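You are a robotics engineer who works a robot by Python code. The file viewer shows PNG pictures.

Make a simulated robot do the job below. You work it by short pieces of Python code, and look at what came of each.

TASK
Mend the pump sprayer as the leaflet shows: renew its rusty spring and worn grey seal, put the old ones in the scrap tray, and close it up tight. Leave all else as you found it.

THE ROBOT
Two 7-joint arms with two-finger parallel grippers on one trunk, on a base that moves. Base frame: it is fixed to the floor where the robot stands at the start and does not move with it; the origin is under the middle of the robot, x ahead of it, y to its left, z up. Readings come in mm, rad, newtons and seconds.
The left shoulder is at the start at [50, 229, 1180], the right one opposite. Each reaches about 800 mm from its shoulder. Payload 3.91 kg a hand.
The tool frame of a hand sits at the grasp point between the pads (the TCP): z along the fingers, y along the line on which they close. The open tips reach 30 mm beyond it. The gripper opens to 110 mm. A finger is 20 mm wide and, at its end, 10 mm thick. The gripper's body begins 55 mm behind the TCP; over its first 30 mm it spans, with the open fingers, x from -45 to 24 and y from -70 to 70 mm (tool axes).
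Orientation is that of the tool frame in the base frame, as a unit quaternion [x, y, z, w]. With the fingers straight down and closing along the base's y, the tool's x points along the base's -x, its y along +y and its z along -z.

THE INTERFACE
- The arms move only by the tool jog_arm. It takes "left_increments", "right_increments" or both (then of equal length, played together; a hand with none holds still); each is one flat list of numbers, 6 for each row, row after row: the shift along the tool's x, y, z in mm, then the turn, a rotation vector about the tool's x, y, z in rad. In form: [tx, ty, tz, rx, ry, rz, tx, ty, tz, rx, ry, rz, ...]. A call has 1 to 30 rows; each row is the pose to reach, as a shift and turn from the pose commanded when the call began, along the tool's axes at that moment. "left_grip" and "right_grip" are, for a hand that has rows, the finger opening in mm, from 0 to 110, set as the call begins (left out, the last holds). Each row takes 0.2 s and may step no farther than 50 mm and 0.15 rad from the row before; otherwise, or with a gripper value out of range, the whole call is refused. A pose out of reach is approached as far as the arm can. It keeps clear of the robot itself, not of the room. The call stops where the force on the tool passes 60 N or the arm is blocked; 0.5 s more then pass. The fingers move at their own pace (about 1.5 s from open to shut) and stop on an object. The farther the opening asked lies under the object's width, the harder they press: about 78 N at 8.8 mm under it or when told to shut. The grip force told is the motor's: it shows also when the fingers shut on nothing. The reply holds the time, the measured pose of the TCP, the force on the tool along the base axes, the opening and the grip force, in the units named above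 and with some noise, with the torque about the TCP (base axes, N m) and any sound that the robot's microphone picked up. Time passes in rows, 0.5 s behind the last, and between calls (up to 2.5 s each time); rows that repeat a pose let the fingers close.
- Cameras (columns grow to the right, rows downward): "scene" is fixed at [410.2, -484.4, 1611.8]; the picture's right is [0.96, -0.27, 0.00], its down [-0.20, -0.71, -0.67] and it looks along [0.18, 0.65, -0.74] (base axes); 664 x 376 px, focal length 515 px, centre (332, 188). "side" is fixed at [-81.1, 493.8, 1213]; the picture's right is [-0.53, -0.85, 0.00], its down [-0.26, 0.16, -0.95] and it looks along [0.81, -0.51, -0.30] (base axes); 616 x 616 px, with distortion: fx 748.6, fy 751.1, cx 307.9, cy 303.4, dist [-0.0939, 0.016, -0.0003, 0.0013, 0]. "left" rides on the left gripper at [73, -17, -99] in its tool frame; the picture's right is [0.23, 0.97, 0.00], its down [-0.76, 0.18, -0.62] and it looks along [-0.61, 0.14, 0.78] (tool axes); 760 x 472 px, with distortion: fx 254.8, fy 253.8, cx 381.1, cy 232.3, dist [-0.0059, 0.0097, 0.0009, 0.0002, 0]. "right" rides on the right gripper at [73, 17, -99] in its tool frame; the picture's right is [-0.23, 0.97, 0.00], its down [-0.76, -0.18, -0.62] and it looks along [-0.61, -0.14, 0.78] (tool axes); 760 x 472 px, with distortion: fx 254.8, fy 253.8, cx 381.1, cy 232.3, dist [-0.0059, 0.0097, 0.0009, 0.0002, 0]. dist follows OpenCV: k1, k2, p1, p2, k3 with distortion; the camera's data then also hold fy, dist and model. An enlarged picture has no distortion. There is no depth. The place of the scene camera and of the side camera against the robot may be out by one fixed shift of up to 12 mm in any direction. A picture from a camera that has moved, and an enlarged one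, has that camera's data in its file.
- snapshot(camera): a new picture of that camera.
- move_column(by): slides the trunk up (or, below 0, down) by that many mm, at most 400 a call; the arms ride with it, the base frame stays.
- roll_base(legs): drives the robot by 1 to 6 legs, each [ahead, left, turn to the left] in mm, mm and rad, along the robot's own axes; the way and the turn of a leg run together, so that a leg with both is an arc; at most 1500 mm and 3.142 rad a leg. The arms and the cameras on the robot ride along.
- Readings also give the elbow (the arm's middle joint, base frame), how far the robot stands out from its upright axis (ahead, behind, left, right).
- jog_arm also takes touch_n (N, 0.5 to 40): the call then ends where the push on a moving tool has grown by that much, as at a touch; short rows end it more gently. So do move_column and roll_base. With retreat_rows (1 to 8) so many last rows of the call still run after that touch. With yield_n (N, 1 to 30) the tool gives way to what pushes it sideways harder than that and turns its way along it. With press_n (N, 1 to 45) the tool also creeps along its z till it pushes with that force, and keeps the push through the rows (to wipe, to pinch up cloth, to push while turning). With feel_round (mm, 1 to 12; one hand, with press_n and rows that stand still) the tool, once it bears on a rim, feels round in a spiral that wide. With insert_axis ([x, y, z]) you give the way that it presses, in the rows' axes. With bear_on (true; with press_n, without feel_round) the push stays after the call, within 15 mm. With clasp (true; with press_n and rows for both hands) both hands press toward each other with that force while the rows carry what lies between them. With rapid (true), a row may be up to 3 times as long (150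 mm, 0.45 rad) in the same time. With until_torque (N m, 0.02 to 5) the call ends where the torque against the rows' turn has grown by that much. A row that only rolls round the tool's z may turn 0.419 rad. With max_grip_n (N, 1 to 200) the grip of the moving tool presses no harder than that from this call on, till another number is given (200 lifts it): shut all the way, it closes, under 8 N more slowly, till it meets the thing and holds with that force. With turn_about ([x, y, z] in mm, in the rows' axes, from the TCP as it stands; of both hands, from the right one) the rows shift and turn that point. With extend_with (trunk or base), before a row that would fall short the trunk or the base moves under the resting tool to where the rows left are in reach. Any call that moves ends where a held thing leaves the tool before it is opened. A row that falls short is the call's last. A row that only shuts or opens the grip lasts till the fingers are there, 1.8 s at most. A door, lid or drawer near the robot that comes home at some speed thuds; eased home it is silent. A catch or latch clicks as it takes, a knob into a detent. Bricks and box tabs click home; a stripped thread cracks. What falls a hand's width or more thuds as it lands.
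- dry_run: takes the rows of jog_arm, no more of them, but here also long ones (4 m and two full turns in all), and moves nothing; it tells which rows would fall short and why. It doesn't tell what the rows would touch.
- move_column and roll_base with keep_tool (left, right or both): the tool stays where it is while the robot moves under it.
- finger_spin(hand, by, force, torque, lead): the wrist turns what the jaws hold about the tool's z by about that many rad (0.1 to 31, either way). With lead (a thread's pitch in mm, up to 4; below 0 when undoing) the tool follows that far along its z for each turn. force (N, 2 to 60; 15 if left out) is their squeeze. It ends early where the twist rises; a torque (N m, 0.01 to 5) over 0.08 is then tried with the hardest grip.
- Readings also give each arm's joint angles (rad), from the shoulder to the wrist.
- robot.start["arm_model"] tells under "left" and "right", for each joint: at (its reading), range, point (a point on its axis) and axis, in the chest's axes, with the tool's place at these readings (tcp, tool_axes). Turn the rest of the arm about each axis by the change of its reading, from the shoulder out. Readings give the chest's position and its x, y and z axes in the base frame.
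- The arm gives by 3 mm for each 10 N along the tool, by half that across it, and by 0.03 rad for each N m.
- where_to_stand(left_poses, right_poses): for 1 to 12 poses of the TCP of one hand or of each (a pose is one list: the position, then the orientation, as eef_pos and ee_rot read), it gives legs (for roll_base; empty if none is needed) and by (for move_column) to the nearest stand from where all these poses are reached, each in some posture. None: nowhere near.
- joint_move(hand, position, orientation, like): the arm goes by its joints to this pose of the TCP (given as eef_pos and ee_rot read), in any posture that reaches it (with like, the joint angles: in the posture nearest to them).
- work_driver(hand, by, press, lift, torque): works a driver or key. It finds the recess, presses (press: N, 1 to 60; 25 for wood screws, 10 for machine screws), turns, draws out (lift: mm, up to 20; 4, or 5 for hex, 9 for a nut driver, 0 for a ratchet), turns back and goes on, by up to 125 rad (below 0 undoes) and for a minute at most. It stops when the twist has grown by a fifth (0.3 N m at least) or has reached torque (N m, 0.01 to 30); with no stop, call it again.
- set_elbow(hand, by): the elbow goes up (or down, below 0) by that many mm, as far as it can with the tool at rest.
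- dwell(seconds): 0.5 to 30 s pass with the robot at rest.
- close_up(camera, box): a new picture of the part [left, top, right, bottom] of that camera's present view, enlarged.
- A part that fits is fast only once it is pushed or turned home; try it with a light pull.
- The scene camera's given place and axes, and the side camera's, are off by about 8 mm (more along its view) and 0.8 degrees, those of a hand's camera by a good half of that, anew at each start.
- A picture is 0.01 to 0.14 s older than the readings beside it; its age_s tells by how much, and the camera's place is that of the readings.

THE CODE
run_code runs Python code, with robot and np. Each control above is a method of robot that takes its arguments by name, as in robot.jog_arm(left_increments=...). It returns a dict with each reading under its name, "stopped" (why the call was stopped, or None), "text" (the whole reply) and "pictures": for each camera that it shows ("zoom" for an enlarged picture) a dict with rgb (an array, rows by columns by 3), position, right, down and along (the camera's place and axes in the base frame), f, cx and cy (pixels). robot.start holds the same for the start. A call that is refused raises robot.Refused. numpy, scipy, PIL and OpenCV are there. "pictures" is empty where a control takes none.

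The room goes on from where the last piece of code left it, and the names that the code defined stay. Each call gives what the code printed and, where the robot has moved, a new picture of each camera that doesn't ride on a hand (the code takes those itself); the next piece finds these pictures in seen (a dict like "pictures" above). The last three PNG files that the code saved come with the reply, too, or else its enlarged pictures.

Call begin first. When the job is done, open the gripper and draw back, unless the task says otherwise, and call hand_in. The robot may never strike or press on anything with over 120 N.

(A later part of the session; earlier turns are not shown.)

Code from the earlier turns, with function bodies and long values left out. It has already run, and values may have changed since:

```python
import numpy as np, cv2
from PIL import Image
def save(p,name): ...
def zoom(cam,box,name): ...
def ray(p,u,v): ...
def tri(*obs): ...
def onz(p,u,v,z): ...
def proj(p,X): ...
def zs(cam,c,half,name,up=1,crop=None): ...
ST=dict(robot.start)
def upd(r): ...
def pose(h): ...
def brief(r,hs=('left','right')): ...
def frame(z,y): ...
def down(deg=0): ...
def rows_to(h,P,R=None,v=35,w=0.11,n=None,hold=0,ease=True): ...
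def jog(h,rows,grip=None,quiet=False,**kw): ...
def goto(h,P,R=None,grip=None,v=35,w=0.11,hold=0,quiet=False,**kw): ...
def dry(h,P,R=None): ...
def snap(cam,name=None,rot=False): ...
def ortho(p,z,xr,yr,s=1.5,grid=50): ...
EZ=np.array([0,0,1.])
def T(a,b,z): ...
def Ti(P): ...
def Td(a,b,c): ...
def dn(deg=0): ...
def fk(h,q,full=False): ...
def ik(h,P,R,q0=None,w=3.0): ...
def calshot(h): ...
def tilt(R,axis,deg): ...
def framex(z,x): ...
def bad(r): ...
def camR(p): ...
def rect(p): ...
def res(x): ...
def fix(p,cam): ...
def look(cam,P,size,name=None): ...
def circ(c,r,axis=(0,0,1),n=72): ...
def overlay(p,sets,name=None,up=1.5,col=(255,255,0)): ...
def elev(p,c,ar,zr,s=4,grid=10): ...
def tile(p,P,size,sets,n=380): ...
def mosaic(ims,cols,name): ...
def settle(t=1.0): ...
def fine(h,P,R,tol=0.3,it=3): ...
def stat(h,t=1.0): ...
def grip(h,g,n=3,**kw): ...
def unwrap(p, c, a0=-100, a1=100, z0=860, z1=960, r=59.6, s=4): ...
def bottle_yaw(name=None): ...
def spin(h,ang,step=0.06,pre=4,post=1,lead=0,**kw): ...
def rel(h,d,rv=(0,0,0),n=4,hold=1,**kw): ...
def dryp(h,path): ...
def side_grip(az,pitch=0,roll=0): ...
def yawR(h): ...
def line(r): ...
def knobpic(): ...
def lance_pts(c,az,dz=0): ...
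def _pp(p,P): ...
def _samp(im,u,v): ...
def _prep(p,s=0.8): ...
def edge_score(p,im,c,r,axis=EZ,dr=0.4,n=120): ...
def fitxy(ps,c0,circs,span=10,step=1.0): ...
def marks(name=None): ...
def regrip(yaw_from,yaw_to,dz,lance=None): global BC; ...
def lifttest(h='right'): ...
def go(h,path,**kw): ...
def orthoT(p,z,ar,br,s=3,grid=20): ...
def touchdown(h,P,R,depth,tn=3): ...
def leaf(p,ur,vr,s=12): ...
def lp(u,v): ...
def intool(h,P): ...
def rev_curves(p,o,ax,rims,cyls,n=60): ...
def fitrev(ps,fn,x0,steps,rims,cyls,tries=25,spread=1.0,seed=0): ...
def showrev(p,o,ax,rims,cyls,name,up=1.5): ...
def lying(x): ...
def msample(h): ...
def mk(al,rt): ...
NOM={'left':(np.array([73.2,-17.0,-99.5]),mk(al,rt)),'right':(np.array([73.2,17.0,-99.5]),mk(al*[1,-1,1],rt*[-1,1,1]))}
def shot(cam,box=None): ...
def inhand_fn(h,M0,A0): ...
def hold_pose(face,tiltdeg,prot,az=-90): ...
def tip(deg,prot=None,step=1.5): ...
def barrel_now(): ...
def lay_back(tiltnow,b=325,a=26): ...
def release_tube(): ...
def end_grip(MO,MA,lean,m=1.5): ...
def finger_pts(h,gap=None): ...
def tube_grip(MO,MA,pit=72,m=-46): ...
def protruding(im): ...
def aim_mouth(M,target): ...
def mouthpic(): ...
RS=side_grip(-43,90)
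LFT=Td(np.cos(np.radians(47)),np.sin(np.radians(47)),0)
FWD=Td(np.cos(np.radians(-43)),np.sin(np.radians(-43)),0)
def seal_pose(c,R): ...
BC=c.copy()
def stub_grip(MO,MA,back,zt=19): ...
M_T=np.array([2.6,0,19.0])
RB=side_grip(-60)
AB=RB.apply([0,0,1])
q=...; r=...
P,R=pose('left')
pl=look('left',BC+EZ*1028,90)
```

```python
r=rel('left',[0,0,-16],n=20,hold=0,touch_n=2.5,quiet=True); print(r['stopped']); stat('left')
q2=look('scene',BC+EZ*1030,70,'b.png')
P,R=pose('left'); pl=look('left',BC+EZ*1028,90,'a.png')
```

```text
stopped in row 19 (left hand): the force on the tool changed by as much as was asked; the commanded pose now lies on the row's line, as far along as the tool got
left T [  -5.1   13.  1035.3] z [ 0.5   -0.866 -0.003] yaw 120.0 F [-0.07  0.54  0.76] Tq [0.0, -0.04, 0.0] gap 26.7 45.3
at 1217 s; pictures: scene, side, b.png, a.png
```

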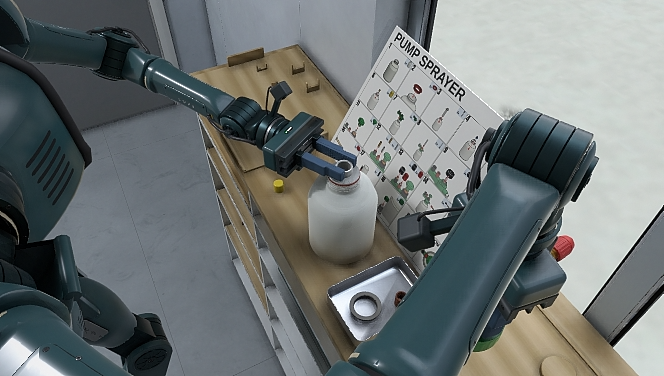

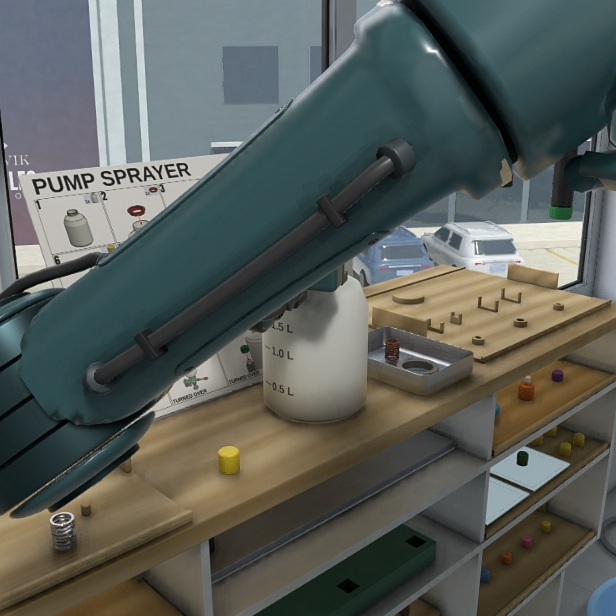

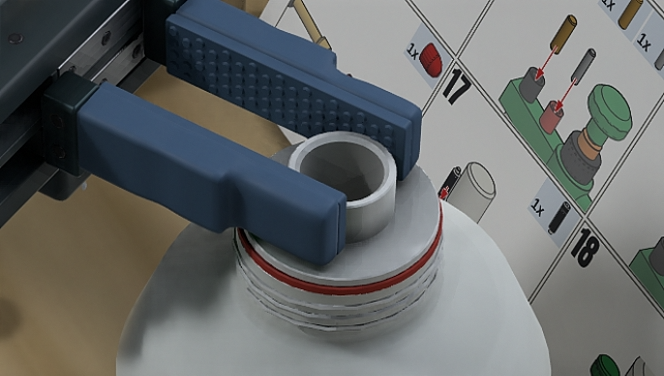

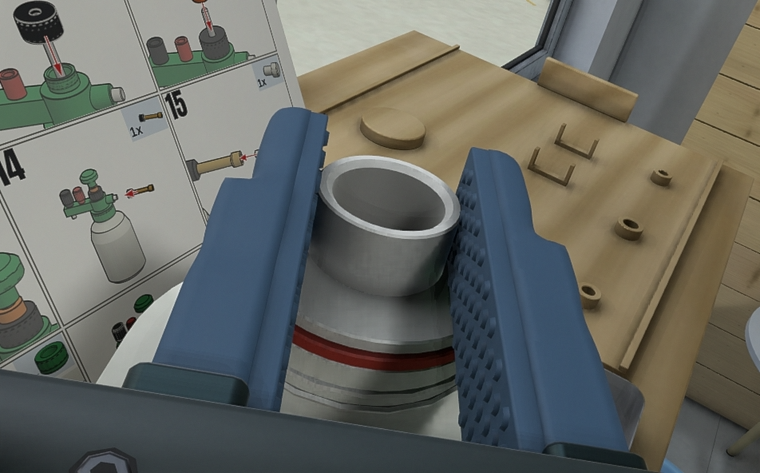

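```python
grip('left',40,n=4,quiet=True); settle()
r=rel('left',[0,0,45],n=10,quiet=True); print(r['stopped'])
def cam_over(z,R): return BC+EZ*z-R.apply(NOM['left'][0])
RV=side_grip(-43,85)
go('left',[(T(-30,50,1130),side_grip(-58,25)),(T(-50,50,1130),side_grip(-50,60)),(cam_over(1220,RV),RV)],v=20,w=0.08)
go('left',[(cam_over(1150,RV),RV)],v=12); stat('left'); print(ST['left_joint angles'])
pl=look('left',BC+EZ*1039,50); print(Ti(pl['position']))
c=fitxy(pl,BC,[(13.6,1038.5),(25.7,1024.5)],4,0.5); print(Ti(c))
im=np.clip((pl['rgb']/255.)**0.55*255,0,255).astype('u1'); Image.fromarray(im).save('a.png')
q=look('side',BC+EZ*1025,70,'c.png')
```

```text
None
left T [ -54.9   29.  1044.2] z [ 0.067 -0.061 -0.996] yaw 137.1 F [-0.63 -0.02  0.18] Tq [0.0, -0.01, 0.02] gap 40.5 0.1
[1.36, 0.267, -1.396, 1.648, -1.82, 1.625, 0.595]
[  -1.122   -2.173 1145.499]
[ 4.033 -3.663  0.   ]
at 1230 s; pictures: scene, side, a.png, c.png
```

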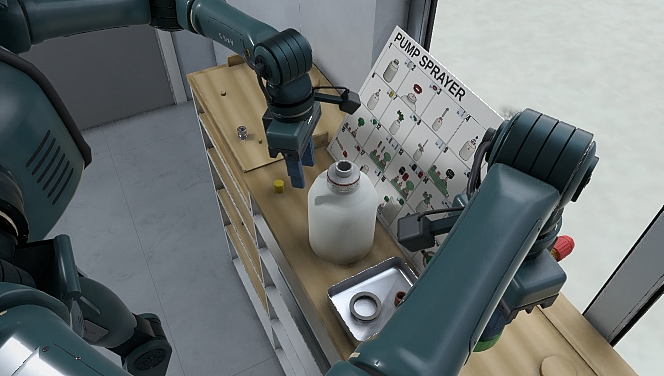

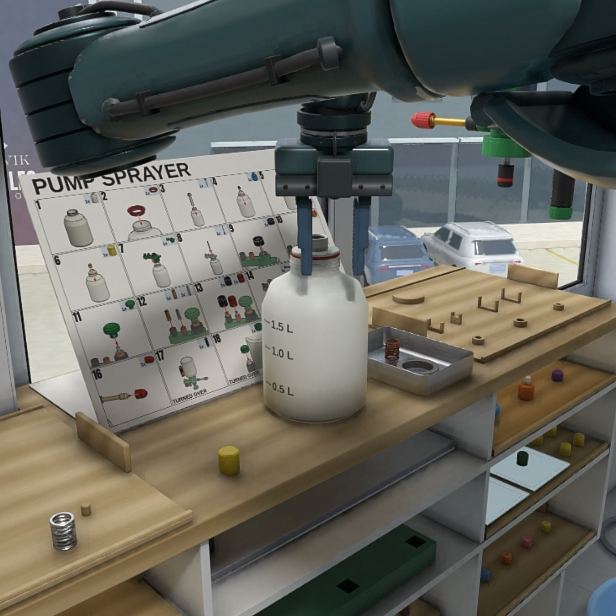

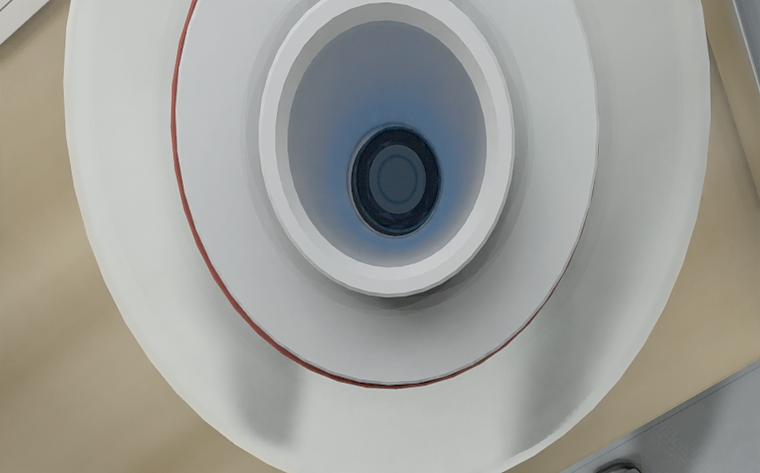

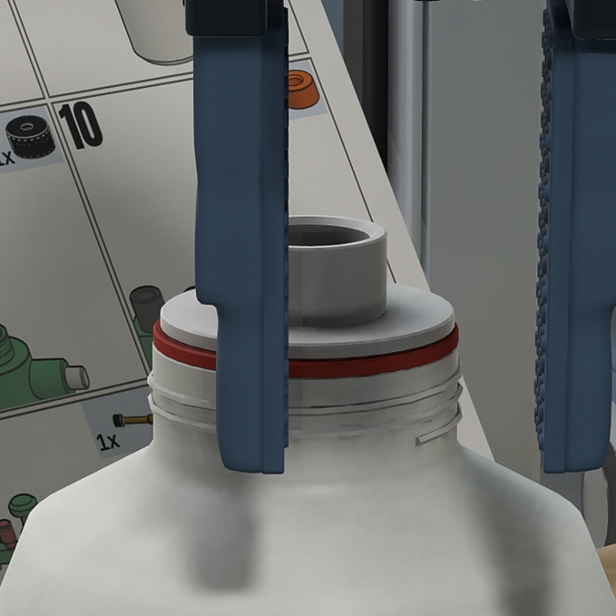

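```python
BC=c.copy(); PL_BLUE=pl
def bore_view(pl,name,zs=(905,912,920)):
    ims=[]
    for z in zs:
        a,b=Ti(BC)[:2]; im=orthoT(pl,z,(a-15,a+15),(b-15,b+15),s=12,grid=100)
        im=np.clip((im/255.)**0.5*255,0,255).astype('u1'); cv2.circle(im,(180,180),int(10.9*12),(255,255,0),1); cv2.putText(im,str(z),(5,350),0,0.6,(255,255,0),1); ims.append(im)
    mosaic(ims,len(ims),name)
bore_view(pl,'b.png')
go('left',[(T(-60,60,1100),RS),(T(-62,300,1020),RS),(T(-62,337,930),RS)],v=25,grip=36); stat('left')
pl=look('left',T(-62,337,865),70)
c=fitxy(pl,T(-62,337,0),[(9.7,873.3),(7.2,873.3)],8,0.5); print(Ti(c)); NSP=c.copy()
overlay(pl,[circ(c+EZ*873.3,9.7),circ(c+EZ*873.3,7.2),circ(c+EZ*846.3,9.7)],'a.png')
look('side',T(-62,337,865),60,'c.png');
```

```text
left T [-60.3 336.8 928.1] z [ 0.004 -0.    -1.   ] yaw 137.6 F [-0.03 -0.16 -0.39] Tq [-0.02, 0.02, -0.01] gap 35.6 0.1
[-60.067 340.553   0.   ]
at 1236 s; pictures: scene, side, b.png, a.png, c.png
```

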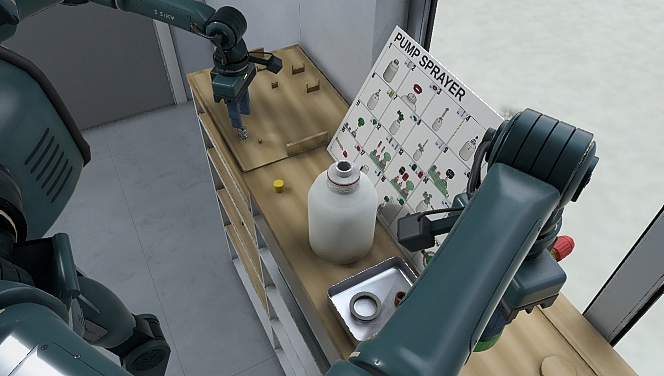

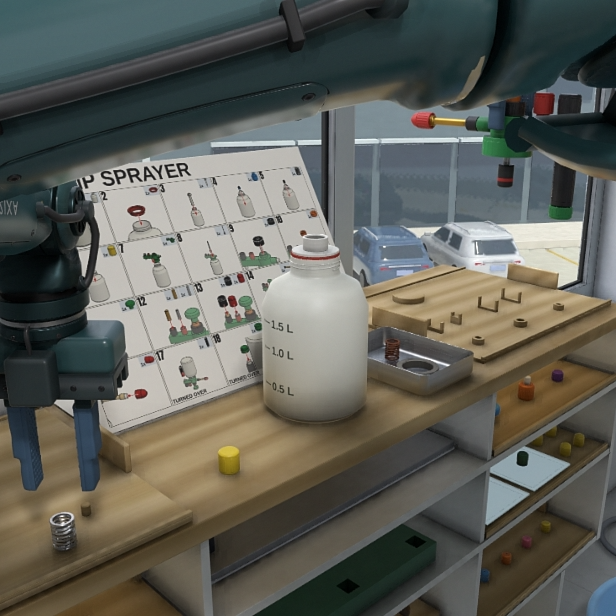

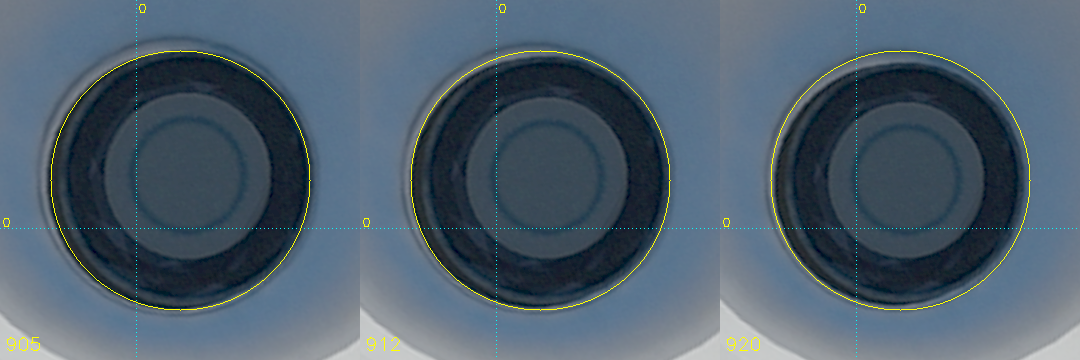

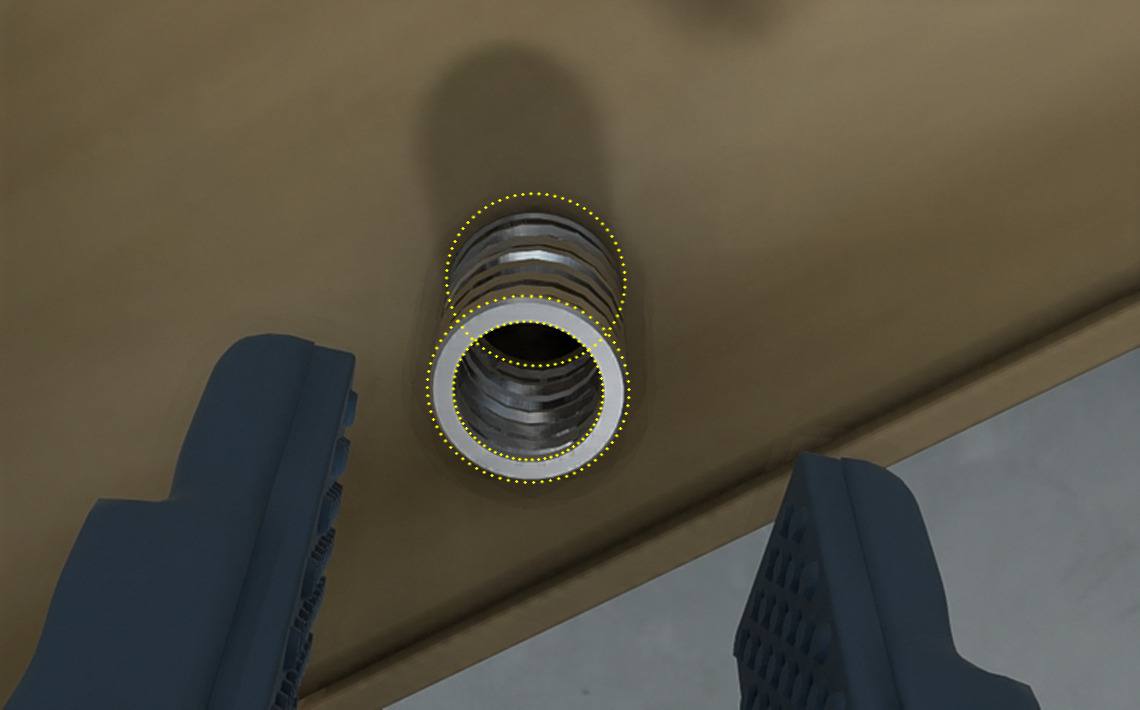

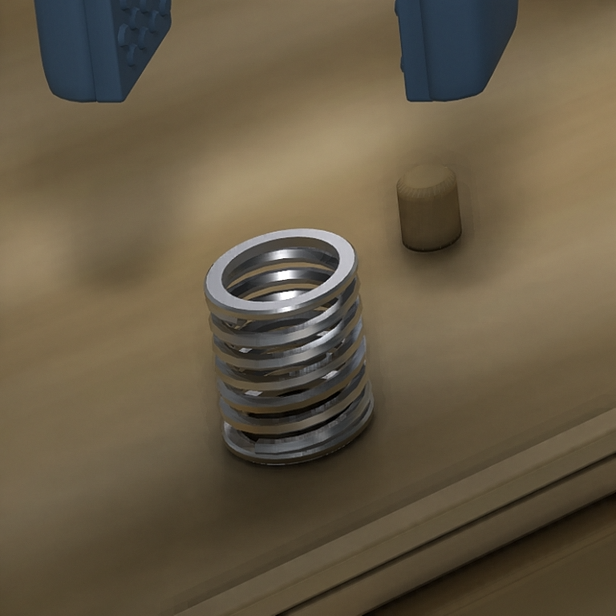

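```python
pl1=pl
go('left',[(T(-60,340,925)-FWD*45,side_grip(-43,85))],v=15); settle(); pl2=look('left',NSP+EZ*862,70)
go('left',[(T(-60,340,915)+FWD*8,RS)],v=15); settle(); pl3=look('left',NSP+EZ*862,70)
best=[]
for zt in np.arange(867,876,1.0):
  for ro in (9.3,9.7):
    ps=[pl1,pl2,pl3]
    c=fitxy(ps,NSP,[(ro,zt),(ro-2.4,zt)],3,0.75); s=sum(edge_score(p,_prep(p),c+EZ*zt,r_,dr=0.35) for p in ps for r_ in (ro,ro-2.4)); best.append((s,zt,ro,c))
best.sort(key=lambda t:-t[0])
for b in best[:5]: print(round(b[0],3),b[1],b[2],Ti(b[3]))
s,zt,ro,c=best[0]
mosaic([overlay(p,[circ(c+EZ*zt,ro),circ(c+EZ*zt,ro-2.4),circ(c+EZ*846.3,ro)],None,up=1.0) for p in (pl1,pl2,pl3)],2,'a.png')
```

```text
13.701 871.0 9.7 [-61.085 341.251   0.   ]
13.567 870.0 9.7 [-61.572 341.556   0.   ]
13.53 875.0 9.3 [-59.337 340.045   0.   ]
13.508 874.0 9.3 [-59.772 340.342   0.   ]
13.475 869.0 9.7 [-61.963 341.849   0.   ]
at 1241 s; pictures: scene, side, a.png
```

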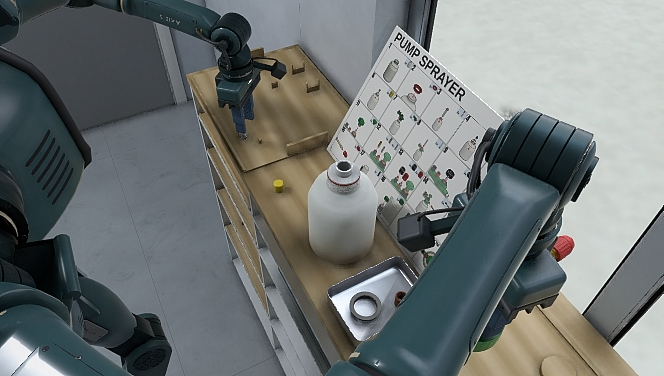

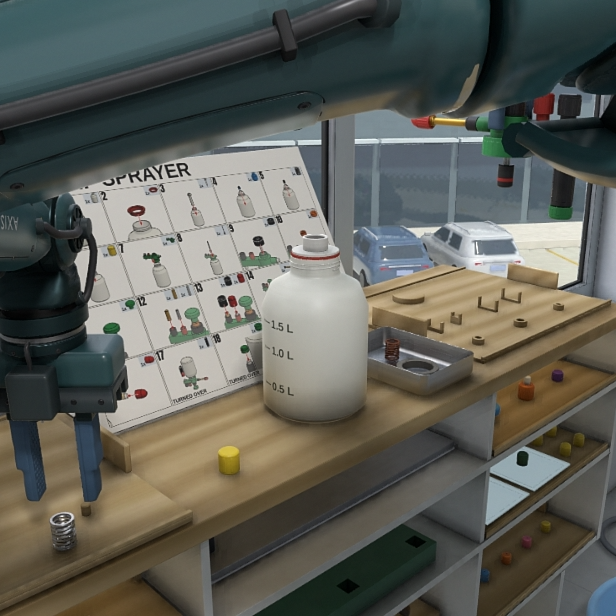

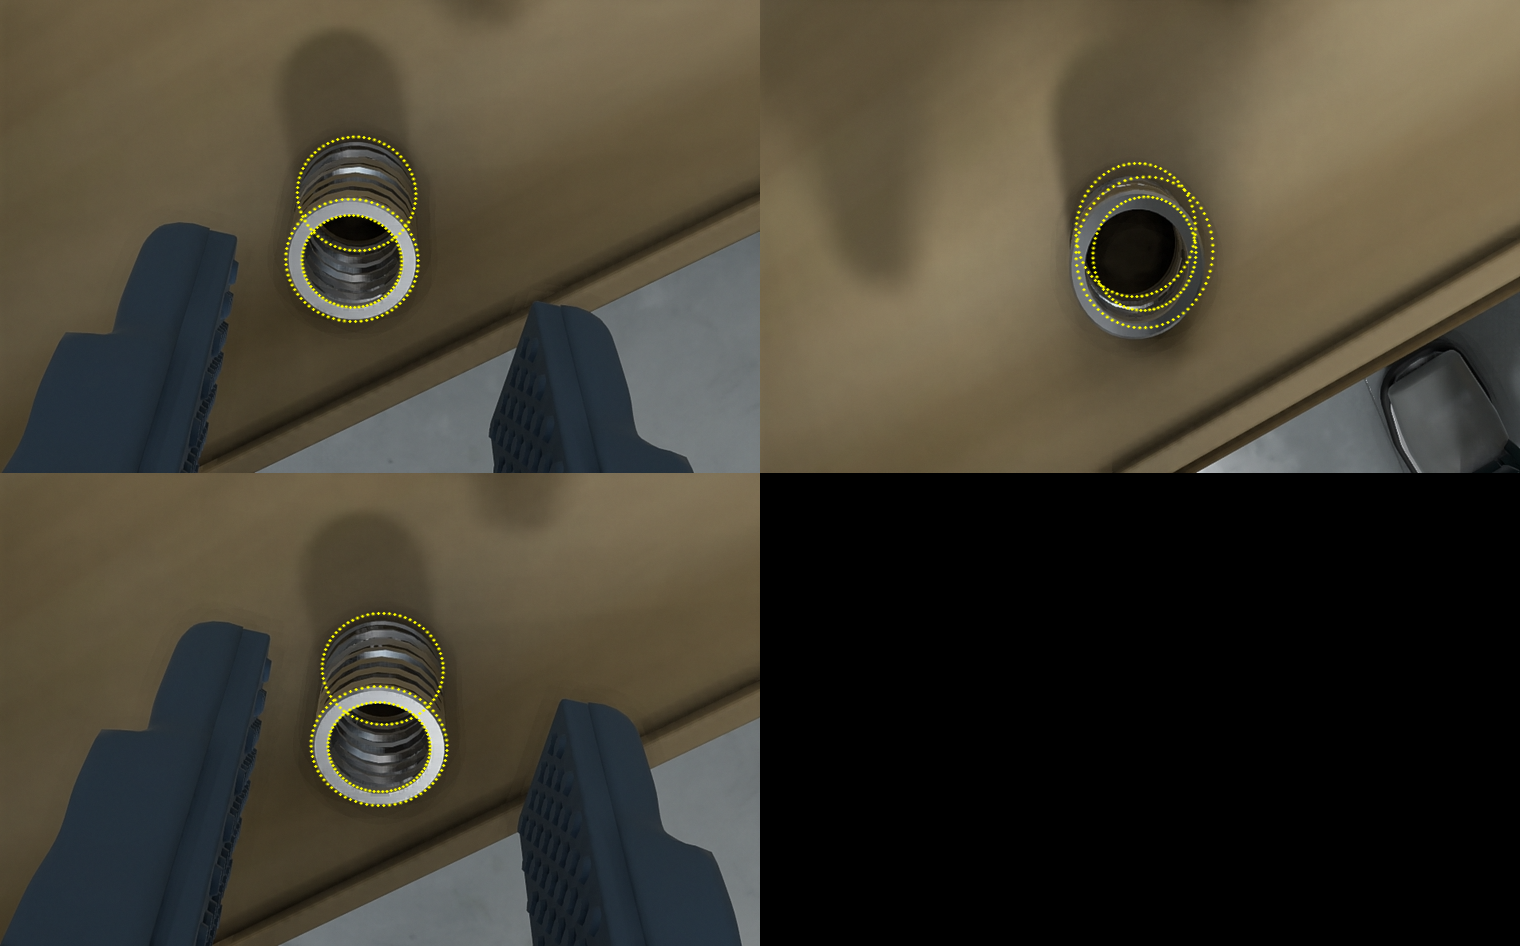

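```python
NSP=T(-62,342,0)
r=goto('left',NSP+EZ*908,RS,v=6,quiet=True); settle()
r=goto('left',NSP+EZ*891,RS,v=3,touch_n=1.8,quiet=True); print(r['stopped']); stat('left')
P,R=pose('left'); pl=look('left',NSP+EZ*862,70)
c=fitxy(pl,NSP,[(9.6,870),(7.2,870)],4,0.5); print(intool('left',c+EZ*870))
overlay(pl,[circ(c+EZ*870,9.6),circ(c+EZ*870,7.2),circ(c+EZ*846.3,9.6)],'a.png')
look('side',NSP+EZ*865,60,'c.png'); look('scene',NSP+EZ*865,60,'b.png');
```

```text
None
left T [-62.9 341.9 890.6] z [ 0.005  0.004 -1.   ] yaw 136.9 F [-0.35 -0.24 -0.63] Tq [0.02, -0.02, 0.02] gap 35.6 0.0
[ 0.178 -1.334 20.609]
at 1246 s; pictures: scene, side, a.png, c.png, b.png
```

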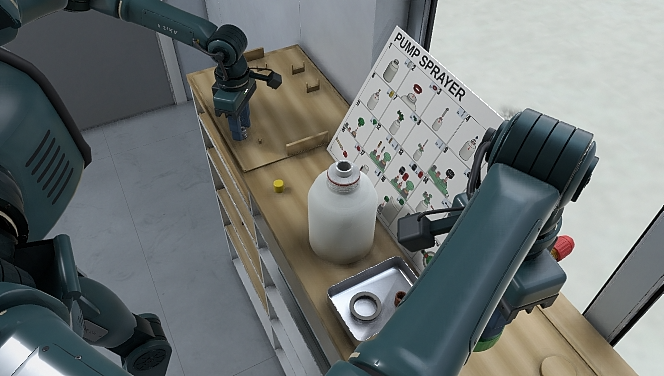

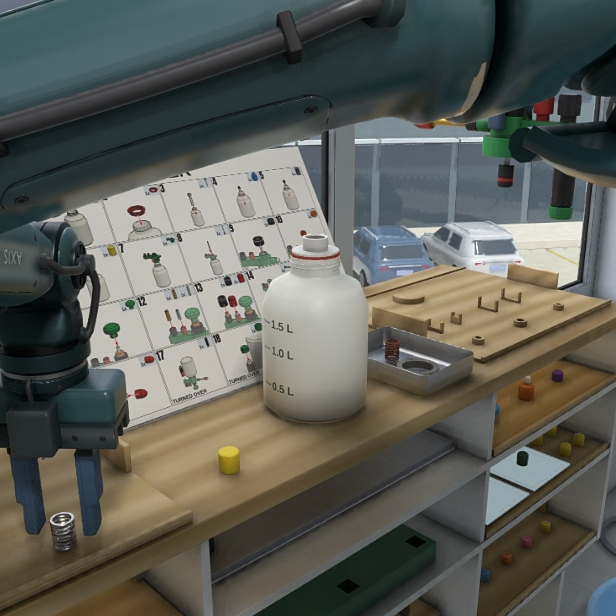

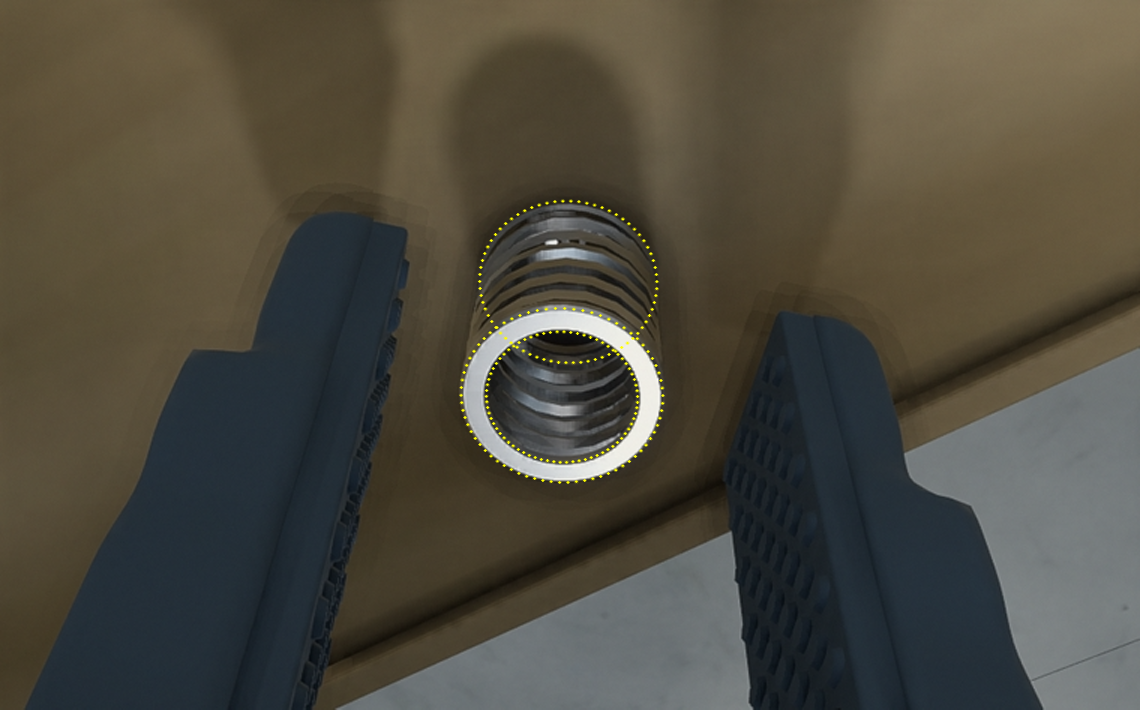

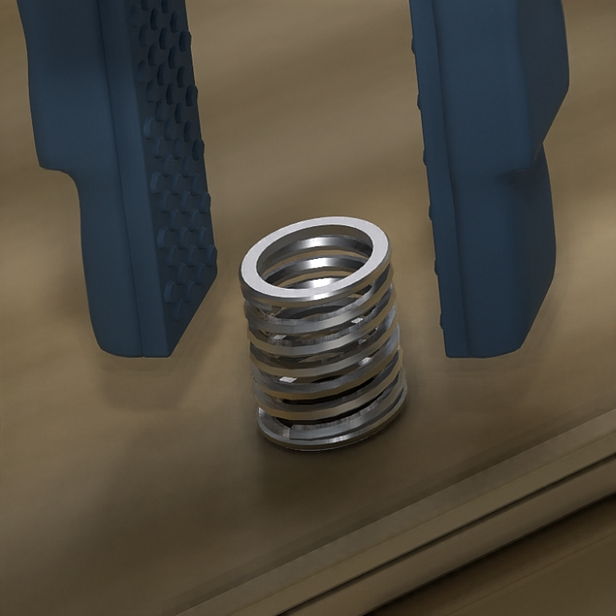

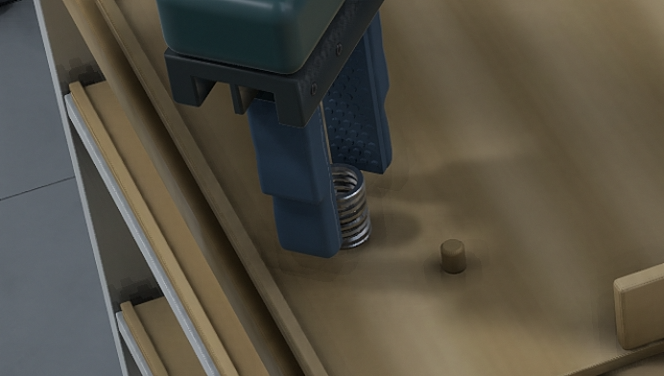

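```python
rel('left',LFT*1.3,n=2,hold=2,quiet=True)
grip('left',8,n=8,max_grip_n=20,quiet=True); stat('left')
rel('left',[0,0,30],n=8,quiet=True); settle()
P,R=pose('left'); pl=look('left',P-EZ*28,70)
c=fitxy(pl,P,[(9.6,P[2]-20.6),(7.2,P[2]-20.6)],3,0.5); PT=intool('left',c+EZ*(P[2]-20.6)); print(PT)
overlay(pl,[circ(c+EZ*(P[2]-20.6),9.6),circ(c+EZ*(P[2]-20.6),7.2),circ(c+EZ*(P[2]-44.3),9.6)],'b.png')
go('left',[(T(-55,300,1030),RS),(T(-20,100,1120),RS),(BC+EZ*1120,RS)],v=22)
go('left',[(BC+EZ*1097,RS)],v=8); stat('left')
P,R=pose('left'); pl=look('left',BC+EZ*1045,80)
c=fitxy(pl,BC,[(13.6,1038.5),(25.7,1024.5)],4,0.5); print(Ti(c),intool('left',c+EZ*1038.5))
overlay(pl,[circ(c+EZ*1038.5,13.6),circ(c+EZ*1024.5,25.7)],'a.png')
look('side',BC+EZ*1045,60,'c.png');
```

```text
left T [-61.6 342.2 889.9] z [ 0.003  0.005 -1.   ] yaw 136.9 F [ 0.18 -0.11  0.1 ] Tq [-0.01, -0.01, 0.0] gap 18.6 20.2
[-0.154 -0.099 20.601]
left T [   4.5   -5.3 1095.8] z [ 0.001 -0.007 -1.   ] yaw 137.2 F [ 0.22 -0.05 -0.2 ] Tq [-0.01, 0.01, -0.01] gap 18.6 20.5
[ 5.85  -4.783  0.   ] [ 0.374 -1.556 57.296]
at 1262 s; pictures: scene, side, b.png, a.png, c.png
```

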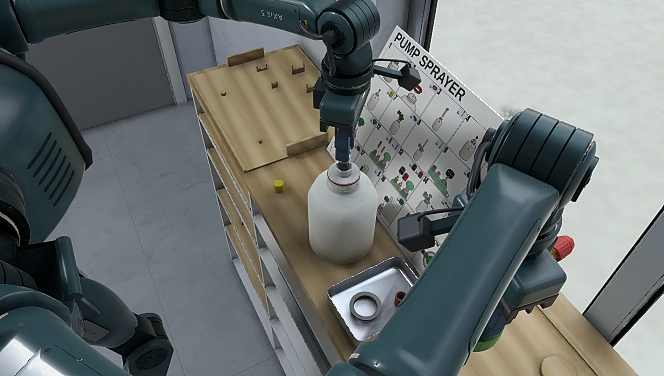

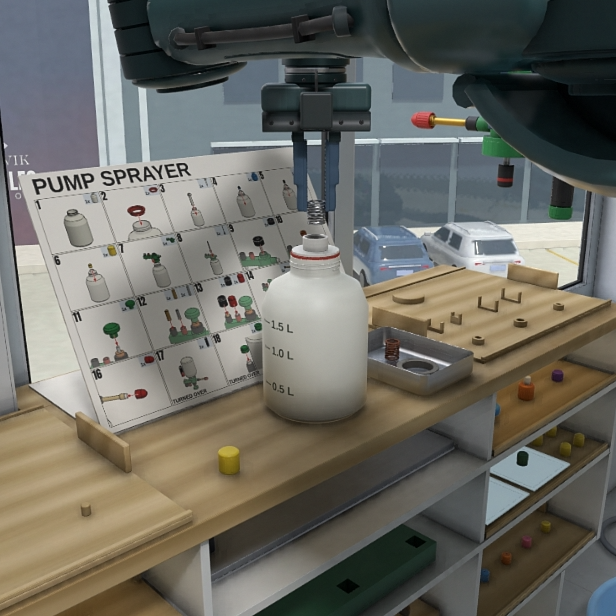

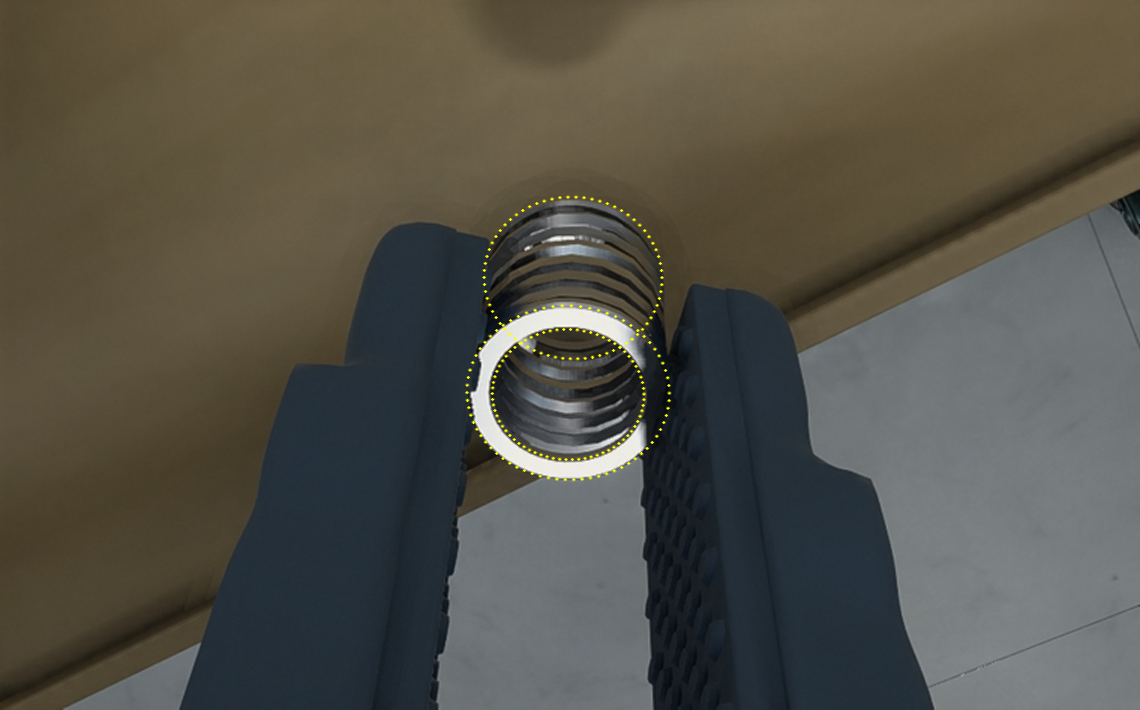

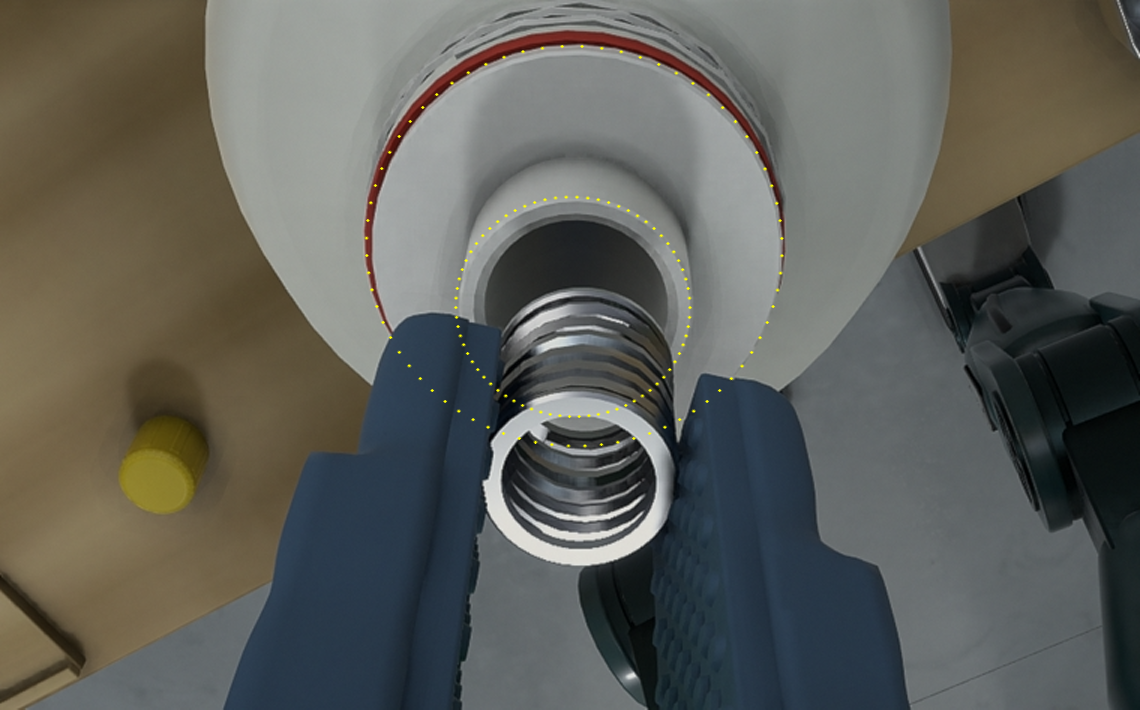

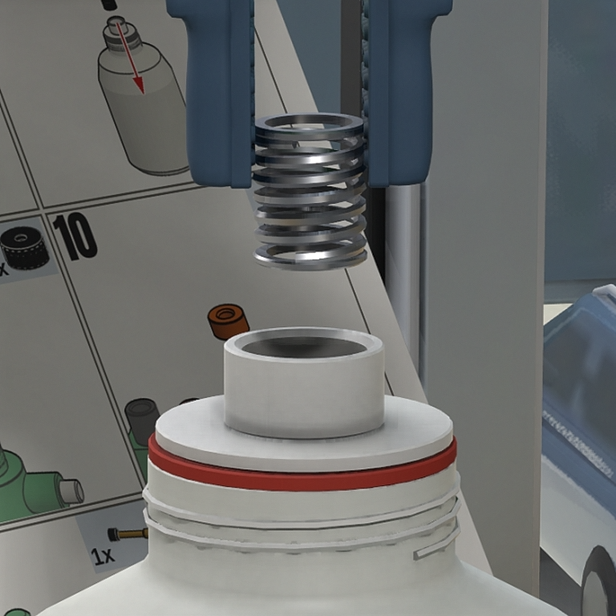

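```python
rel('left',LFT*1.3-FWD*0.3-EZ*12,n=6,hold=2,quiet=True); stat('left')
P,R=pose('left'); pl=look('left',BC+EZ*1045,60)
save(pl,'a.png')
look('side',BC+EZ*1042,60,'c.png'); look('scene',BC+EZ*1042,50,'b.png');
```

```text
left T [   4.9   -4.2 1084.4] z [ 0.001 -0.007 -1.   ] yaw 137.2 F [ 0.07 -0.04 -0.02] Tq [0.02, 0.01, -0.02] gap 18.6 20.7
at 1264 s; pictures: scene, side, a.png, c.png, b.png
```

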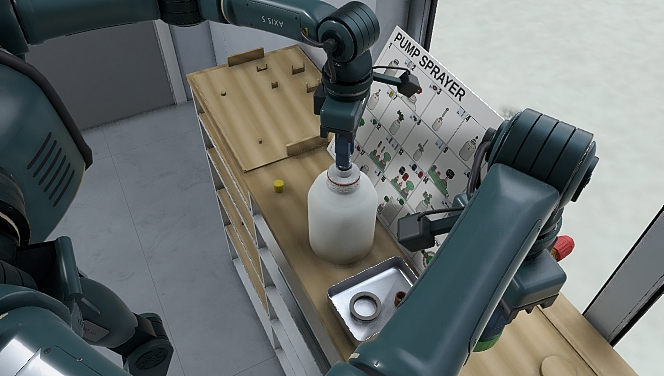

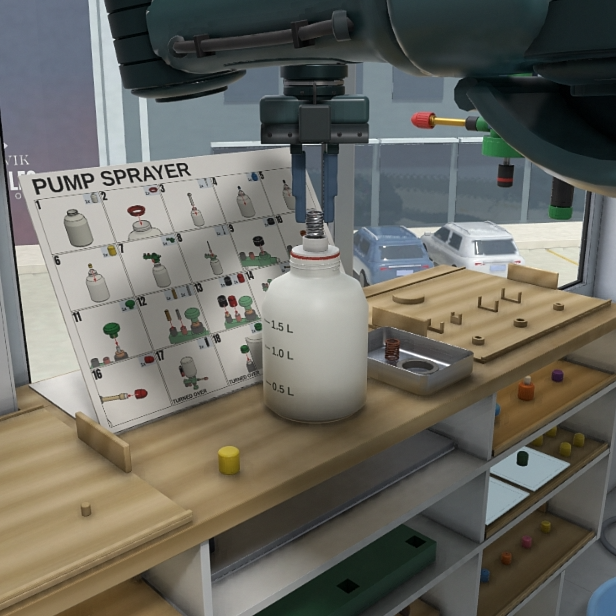

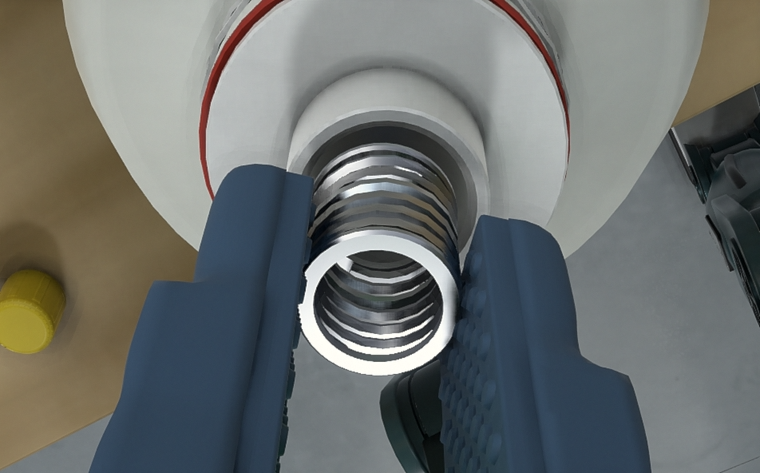

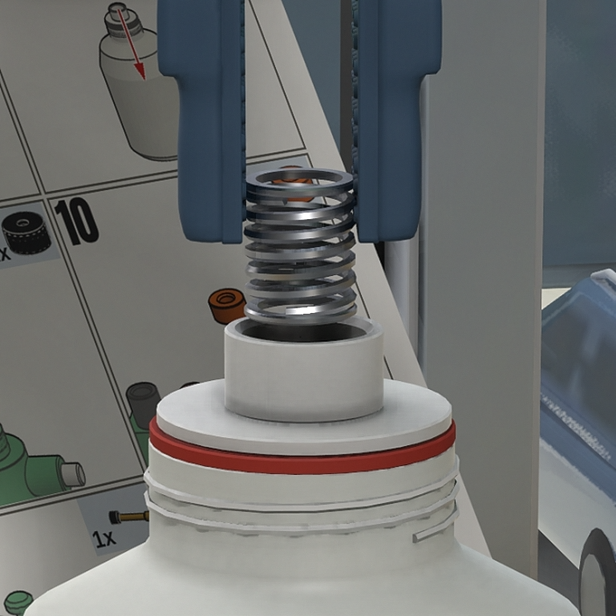

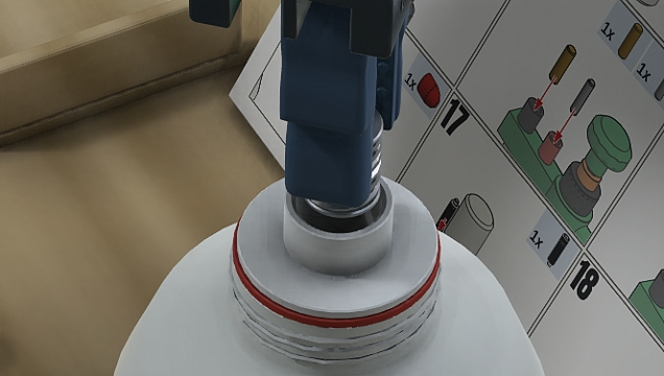

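```python
rel('left',-LFT*0.5-FWD*0.7,n=2,hold=2,quiet=True)
r=rel('left',[0,0,-15.5],n=16,hold=0,touch_n=1.8,quiet=True); print(r['stopped']); stat('left')
P,R=pose('left'); pl=look('left',BC+EZ*1045,60,'a.png')
look('side',BC+EZ*1042,60,'c.png');
```

```text
None
left T [   5.5   -4.6 1069.1] z [-0.008 -0.003 -1.   ] yaw 137.2 F [ 0.44 -0.08 -0.07] Tq [0.02, 0.0, 0.02] gap 18.6 20.0
at 1270 s; pictures: scene, side, a.png, c.png
```

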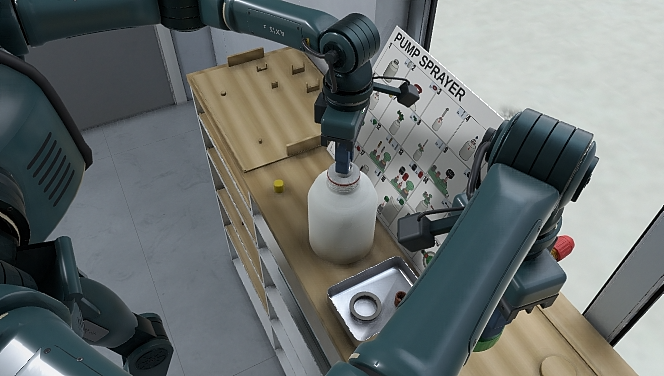

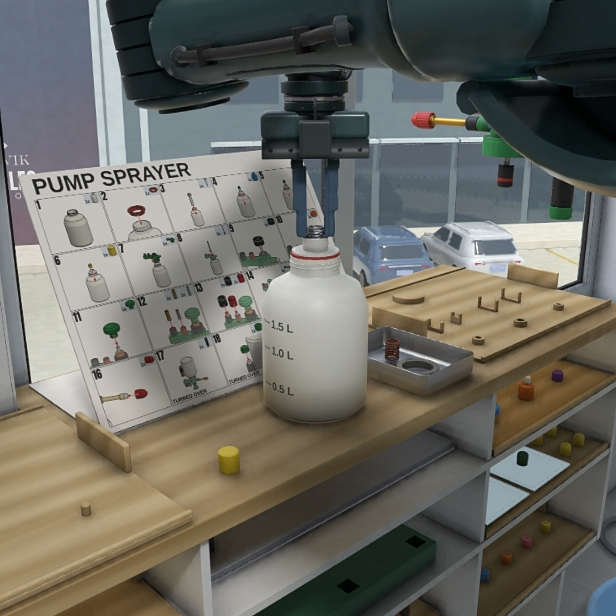

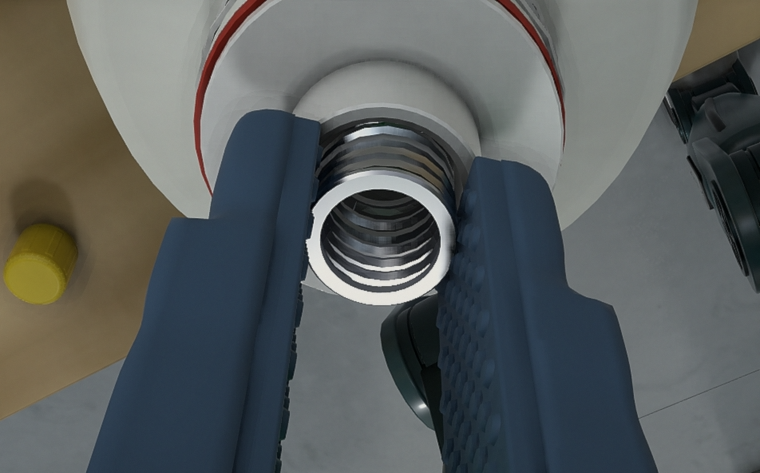

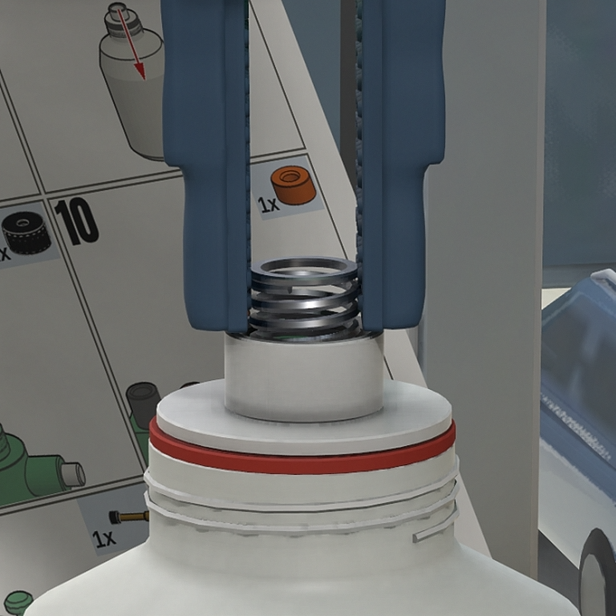

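```python
SPR_REL=pose('left')
r=grip('left',27,n=5,quiet=True); print([l for l in r['text'].split('\n') if 'sound' in l or 'hear' in l or 'thud' in l]); settle()
rel('left',[0,0,25],n=5,quiet=True)
def cam_over(z,R): return BC+Td(4.5,-0.5,0)+EZ*(z+4)-R.apply(NOM['left'][0])
go('left',[(cam_over(1195,RV),RV),(cam_over(1150,RV),RV)],v=15); stat('left')
pl=look('left',BC+EZ*1039,50); print(Ti(pl['position'])); PL_SPR=pl
im=np.clip((pl['rgb']/255.)**0.55*255,0,255).astype('u1'); Image.fromarray(im).save('a.png')
c=fitxy(pl,BC,[(13.6,1038.0),(25.7,1024.0)],4,0.5); print(Ti(c)); BC=c.copy()
bore_view(pl,'b.png',(930,940,950))
```

```text
['heard: thud']
left T [ -49.7   25.  1048. ] z [ 0.065 -0.058 -0.996] yaw 137.2 F [-0.21  0.1  -0.09] Tq [0.0, -0.03, -0.01] gap 26.5 0.2
[   4.423   -6.504 1149.044]
[ 6.03  -3.814  0.   ]
at 1278 s; pictures: scene, side, a.png, b.png
```

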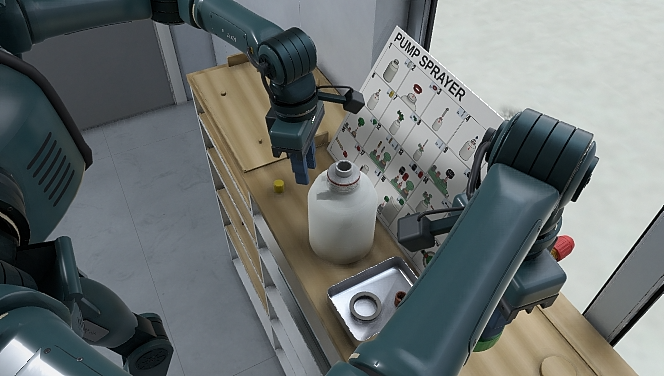

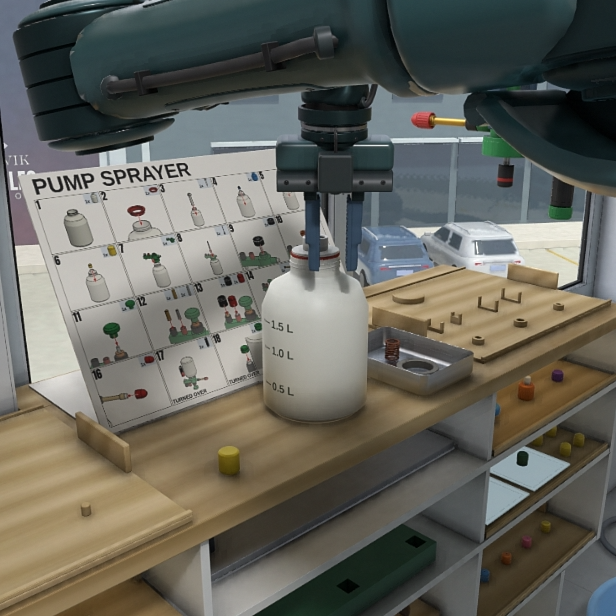

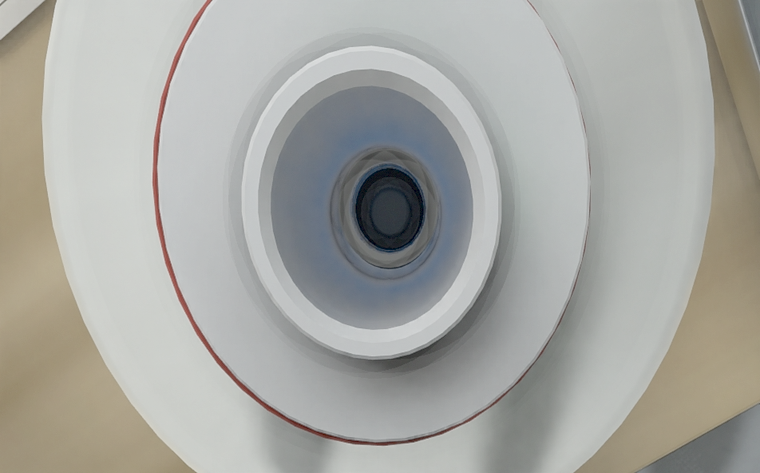

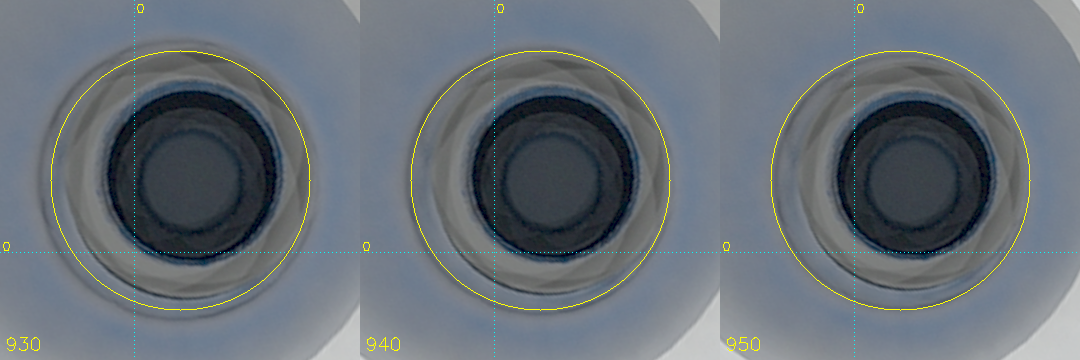

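```python
YP=T(-51,165,0)
go('left',[(T(-60,50,1090),RS),(T(-52,165,1050),RS),(YP+EZ*915,RS)],v=22,grip=36); stat('left')
pl=look('left',YP+EZ*855,70)
c=fitxy(pl,YP,[(9.5,863.3)],6,0.5); print(Ti(c)); YP=c.copy()
overlay(pl,[circ(c+EZ*863.3,9.5),circ(c+EZ*840,10.2)],'a.png')
look('side',YP+EZ*860,60,'c.png');
```

```text
left T [-51.4 164.5 915.5] z [-0.003  0.004 -1.   ] yaw 137.3 F [-0.15 -0.1  -0.21] Tq [-0.01, -0.02, 0.0] gap 35.7 0.0
[-50.466 162.691   0.   ]
at 1283 s; pictures: scene, side, a.png, c.png
```

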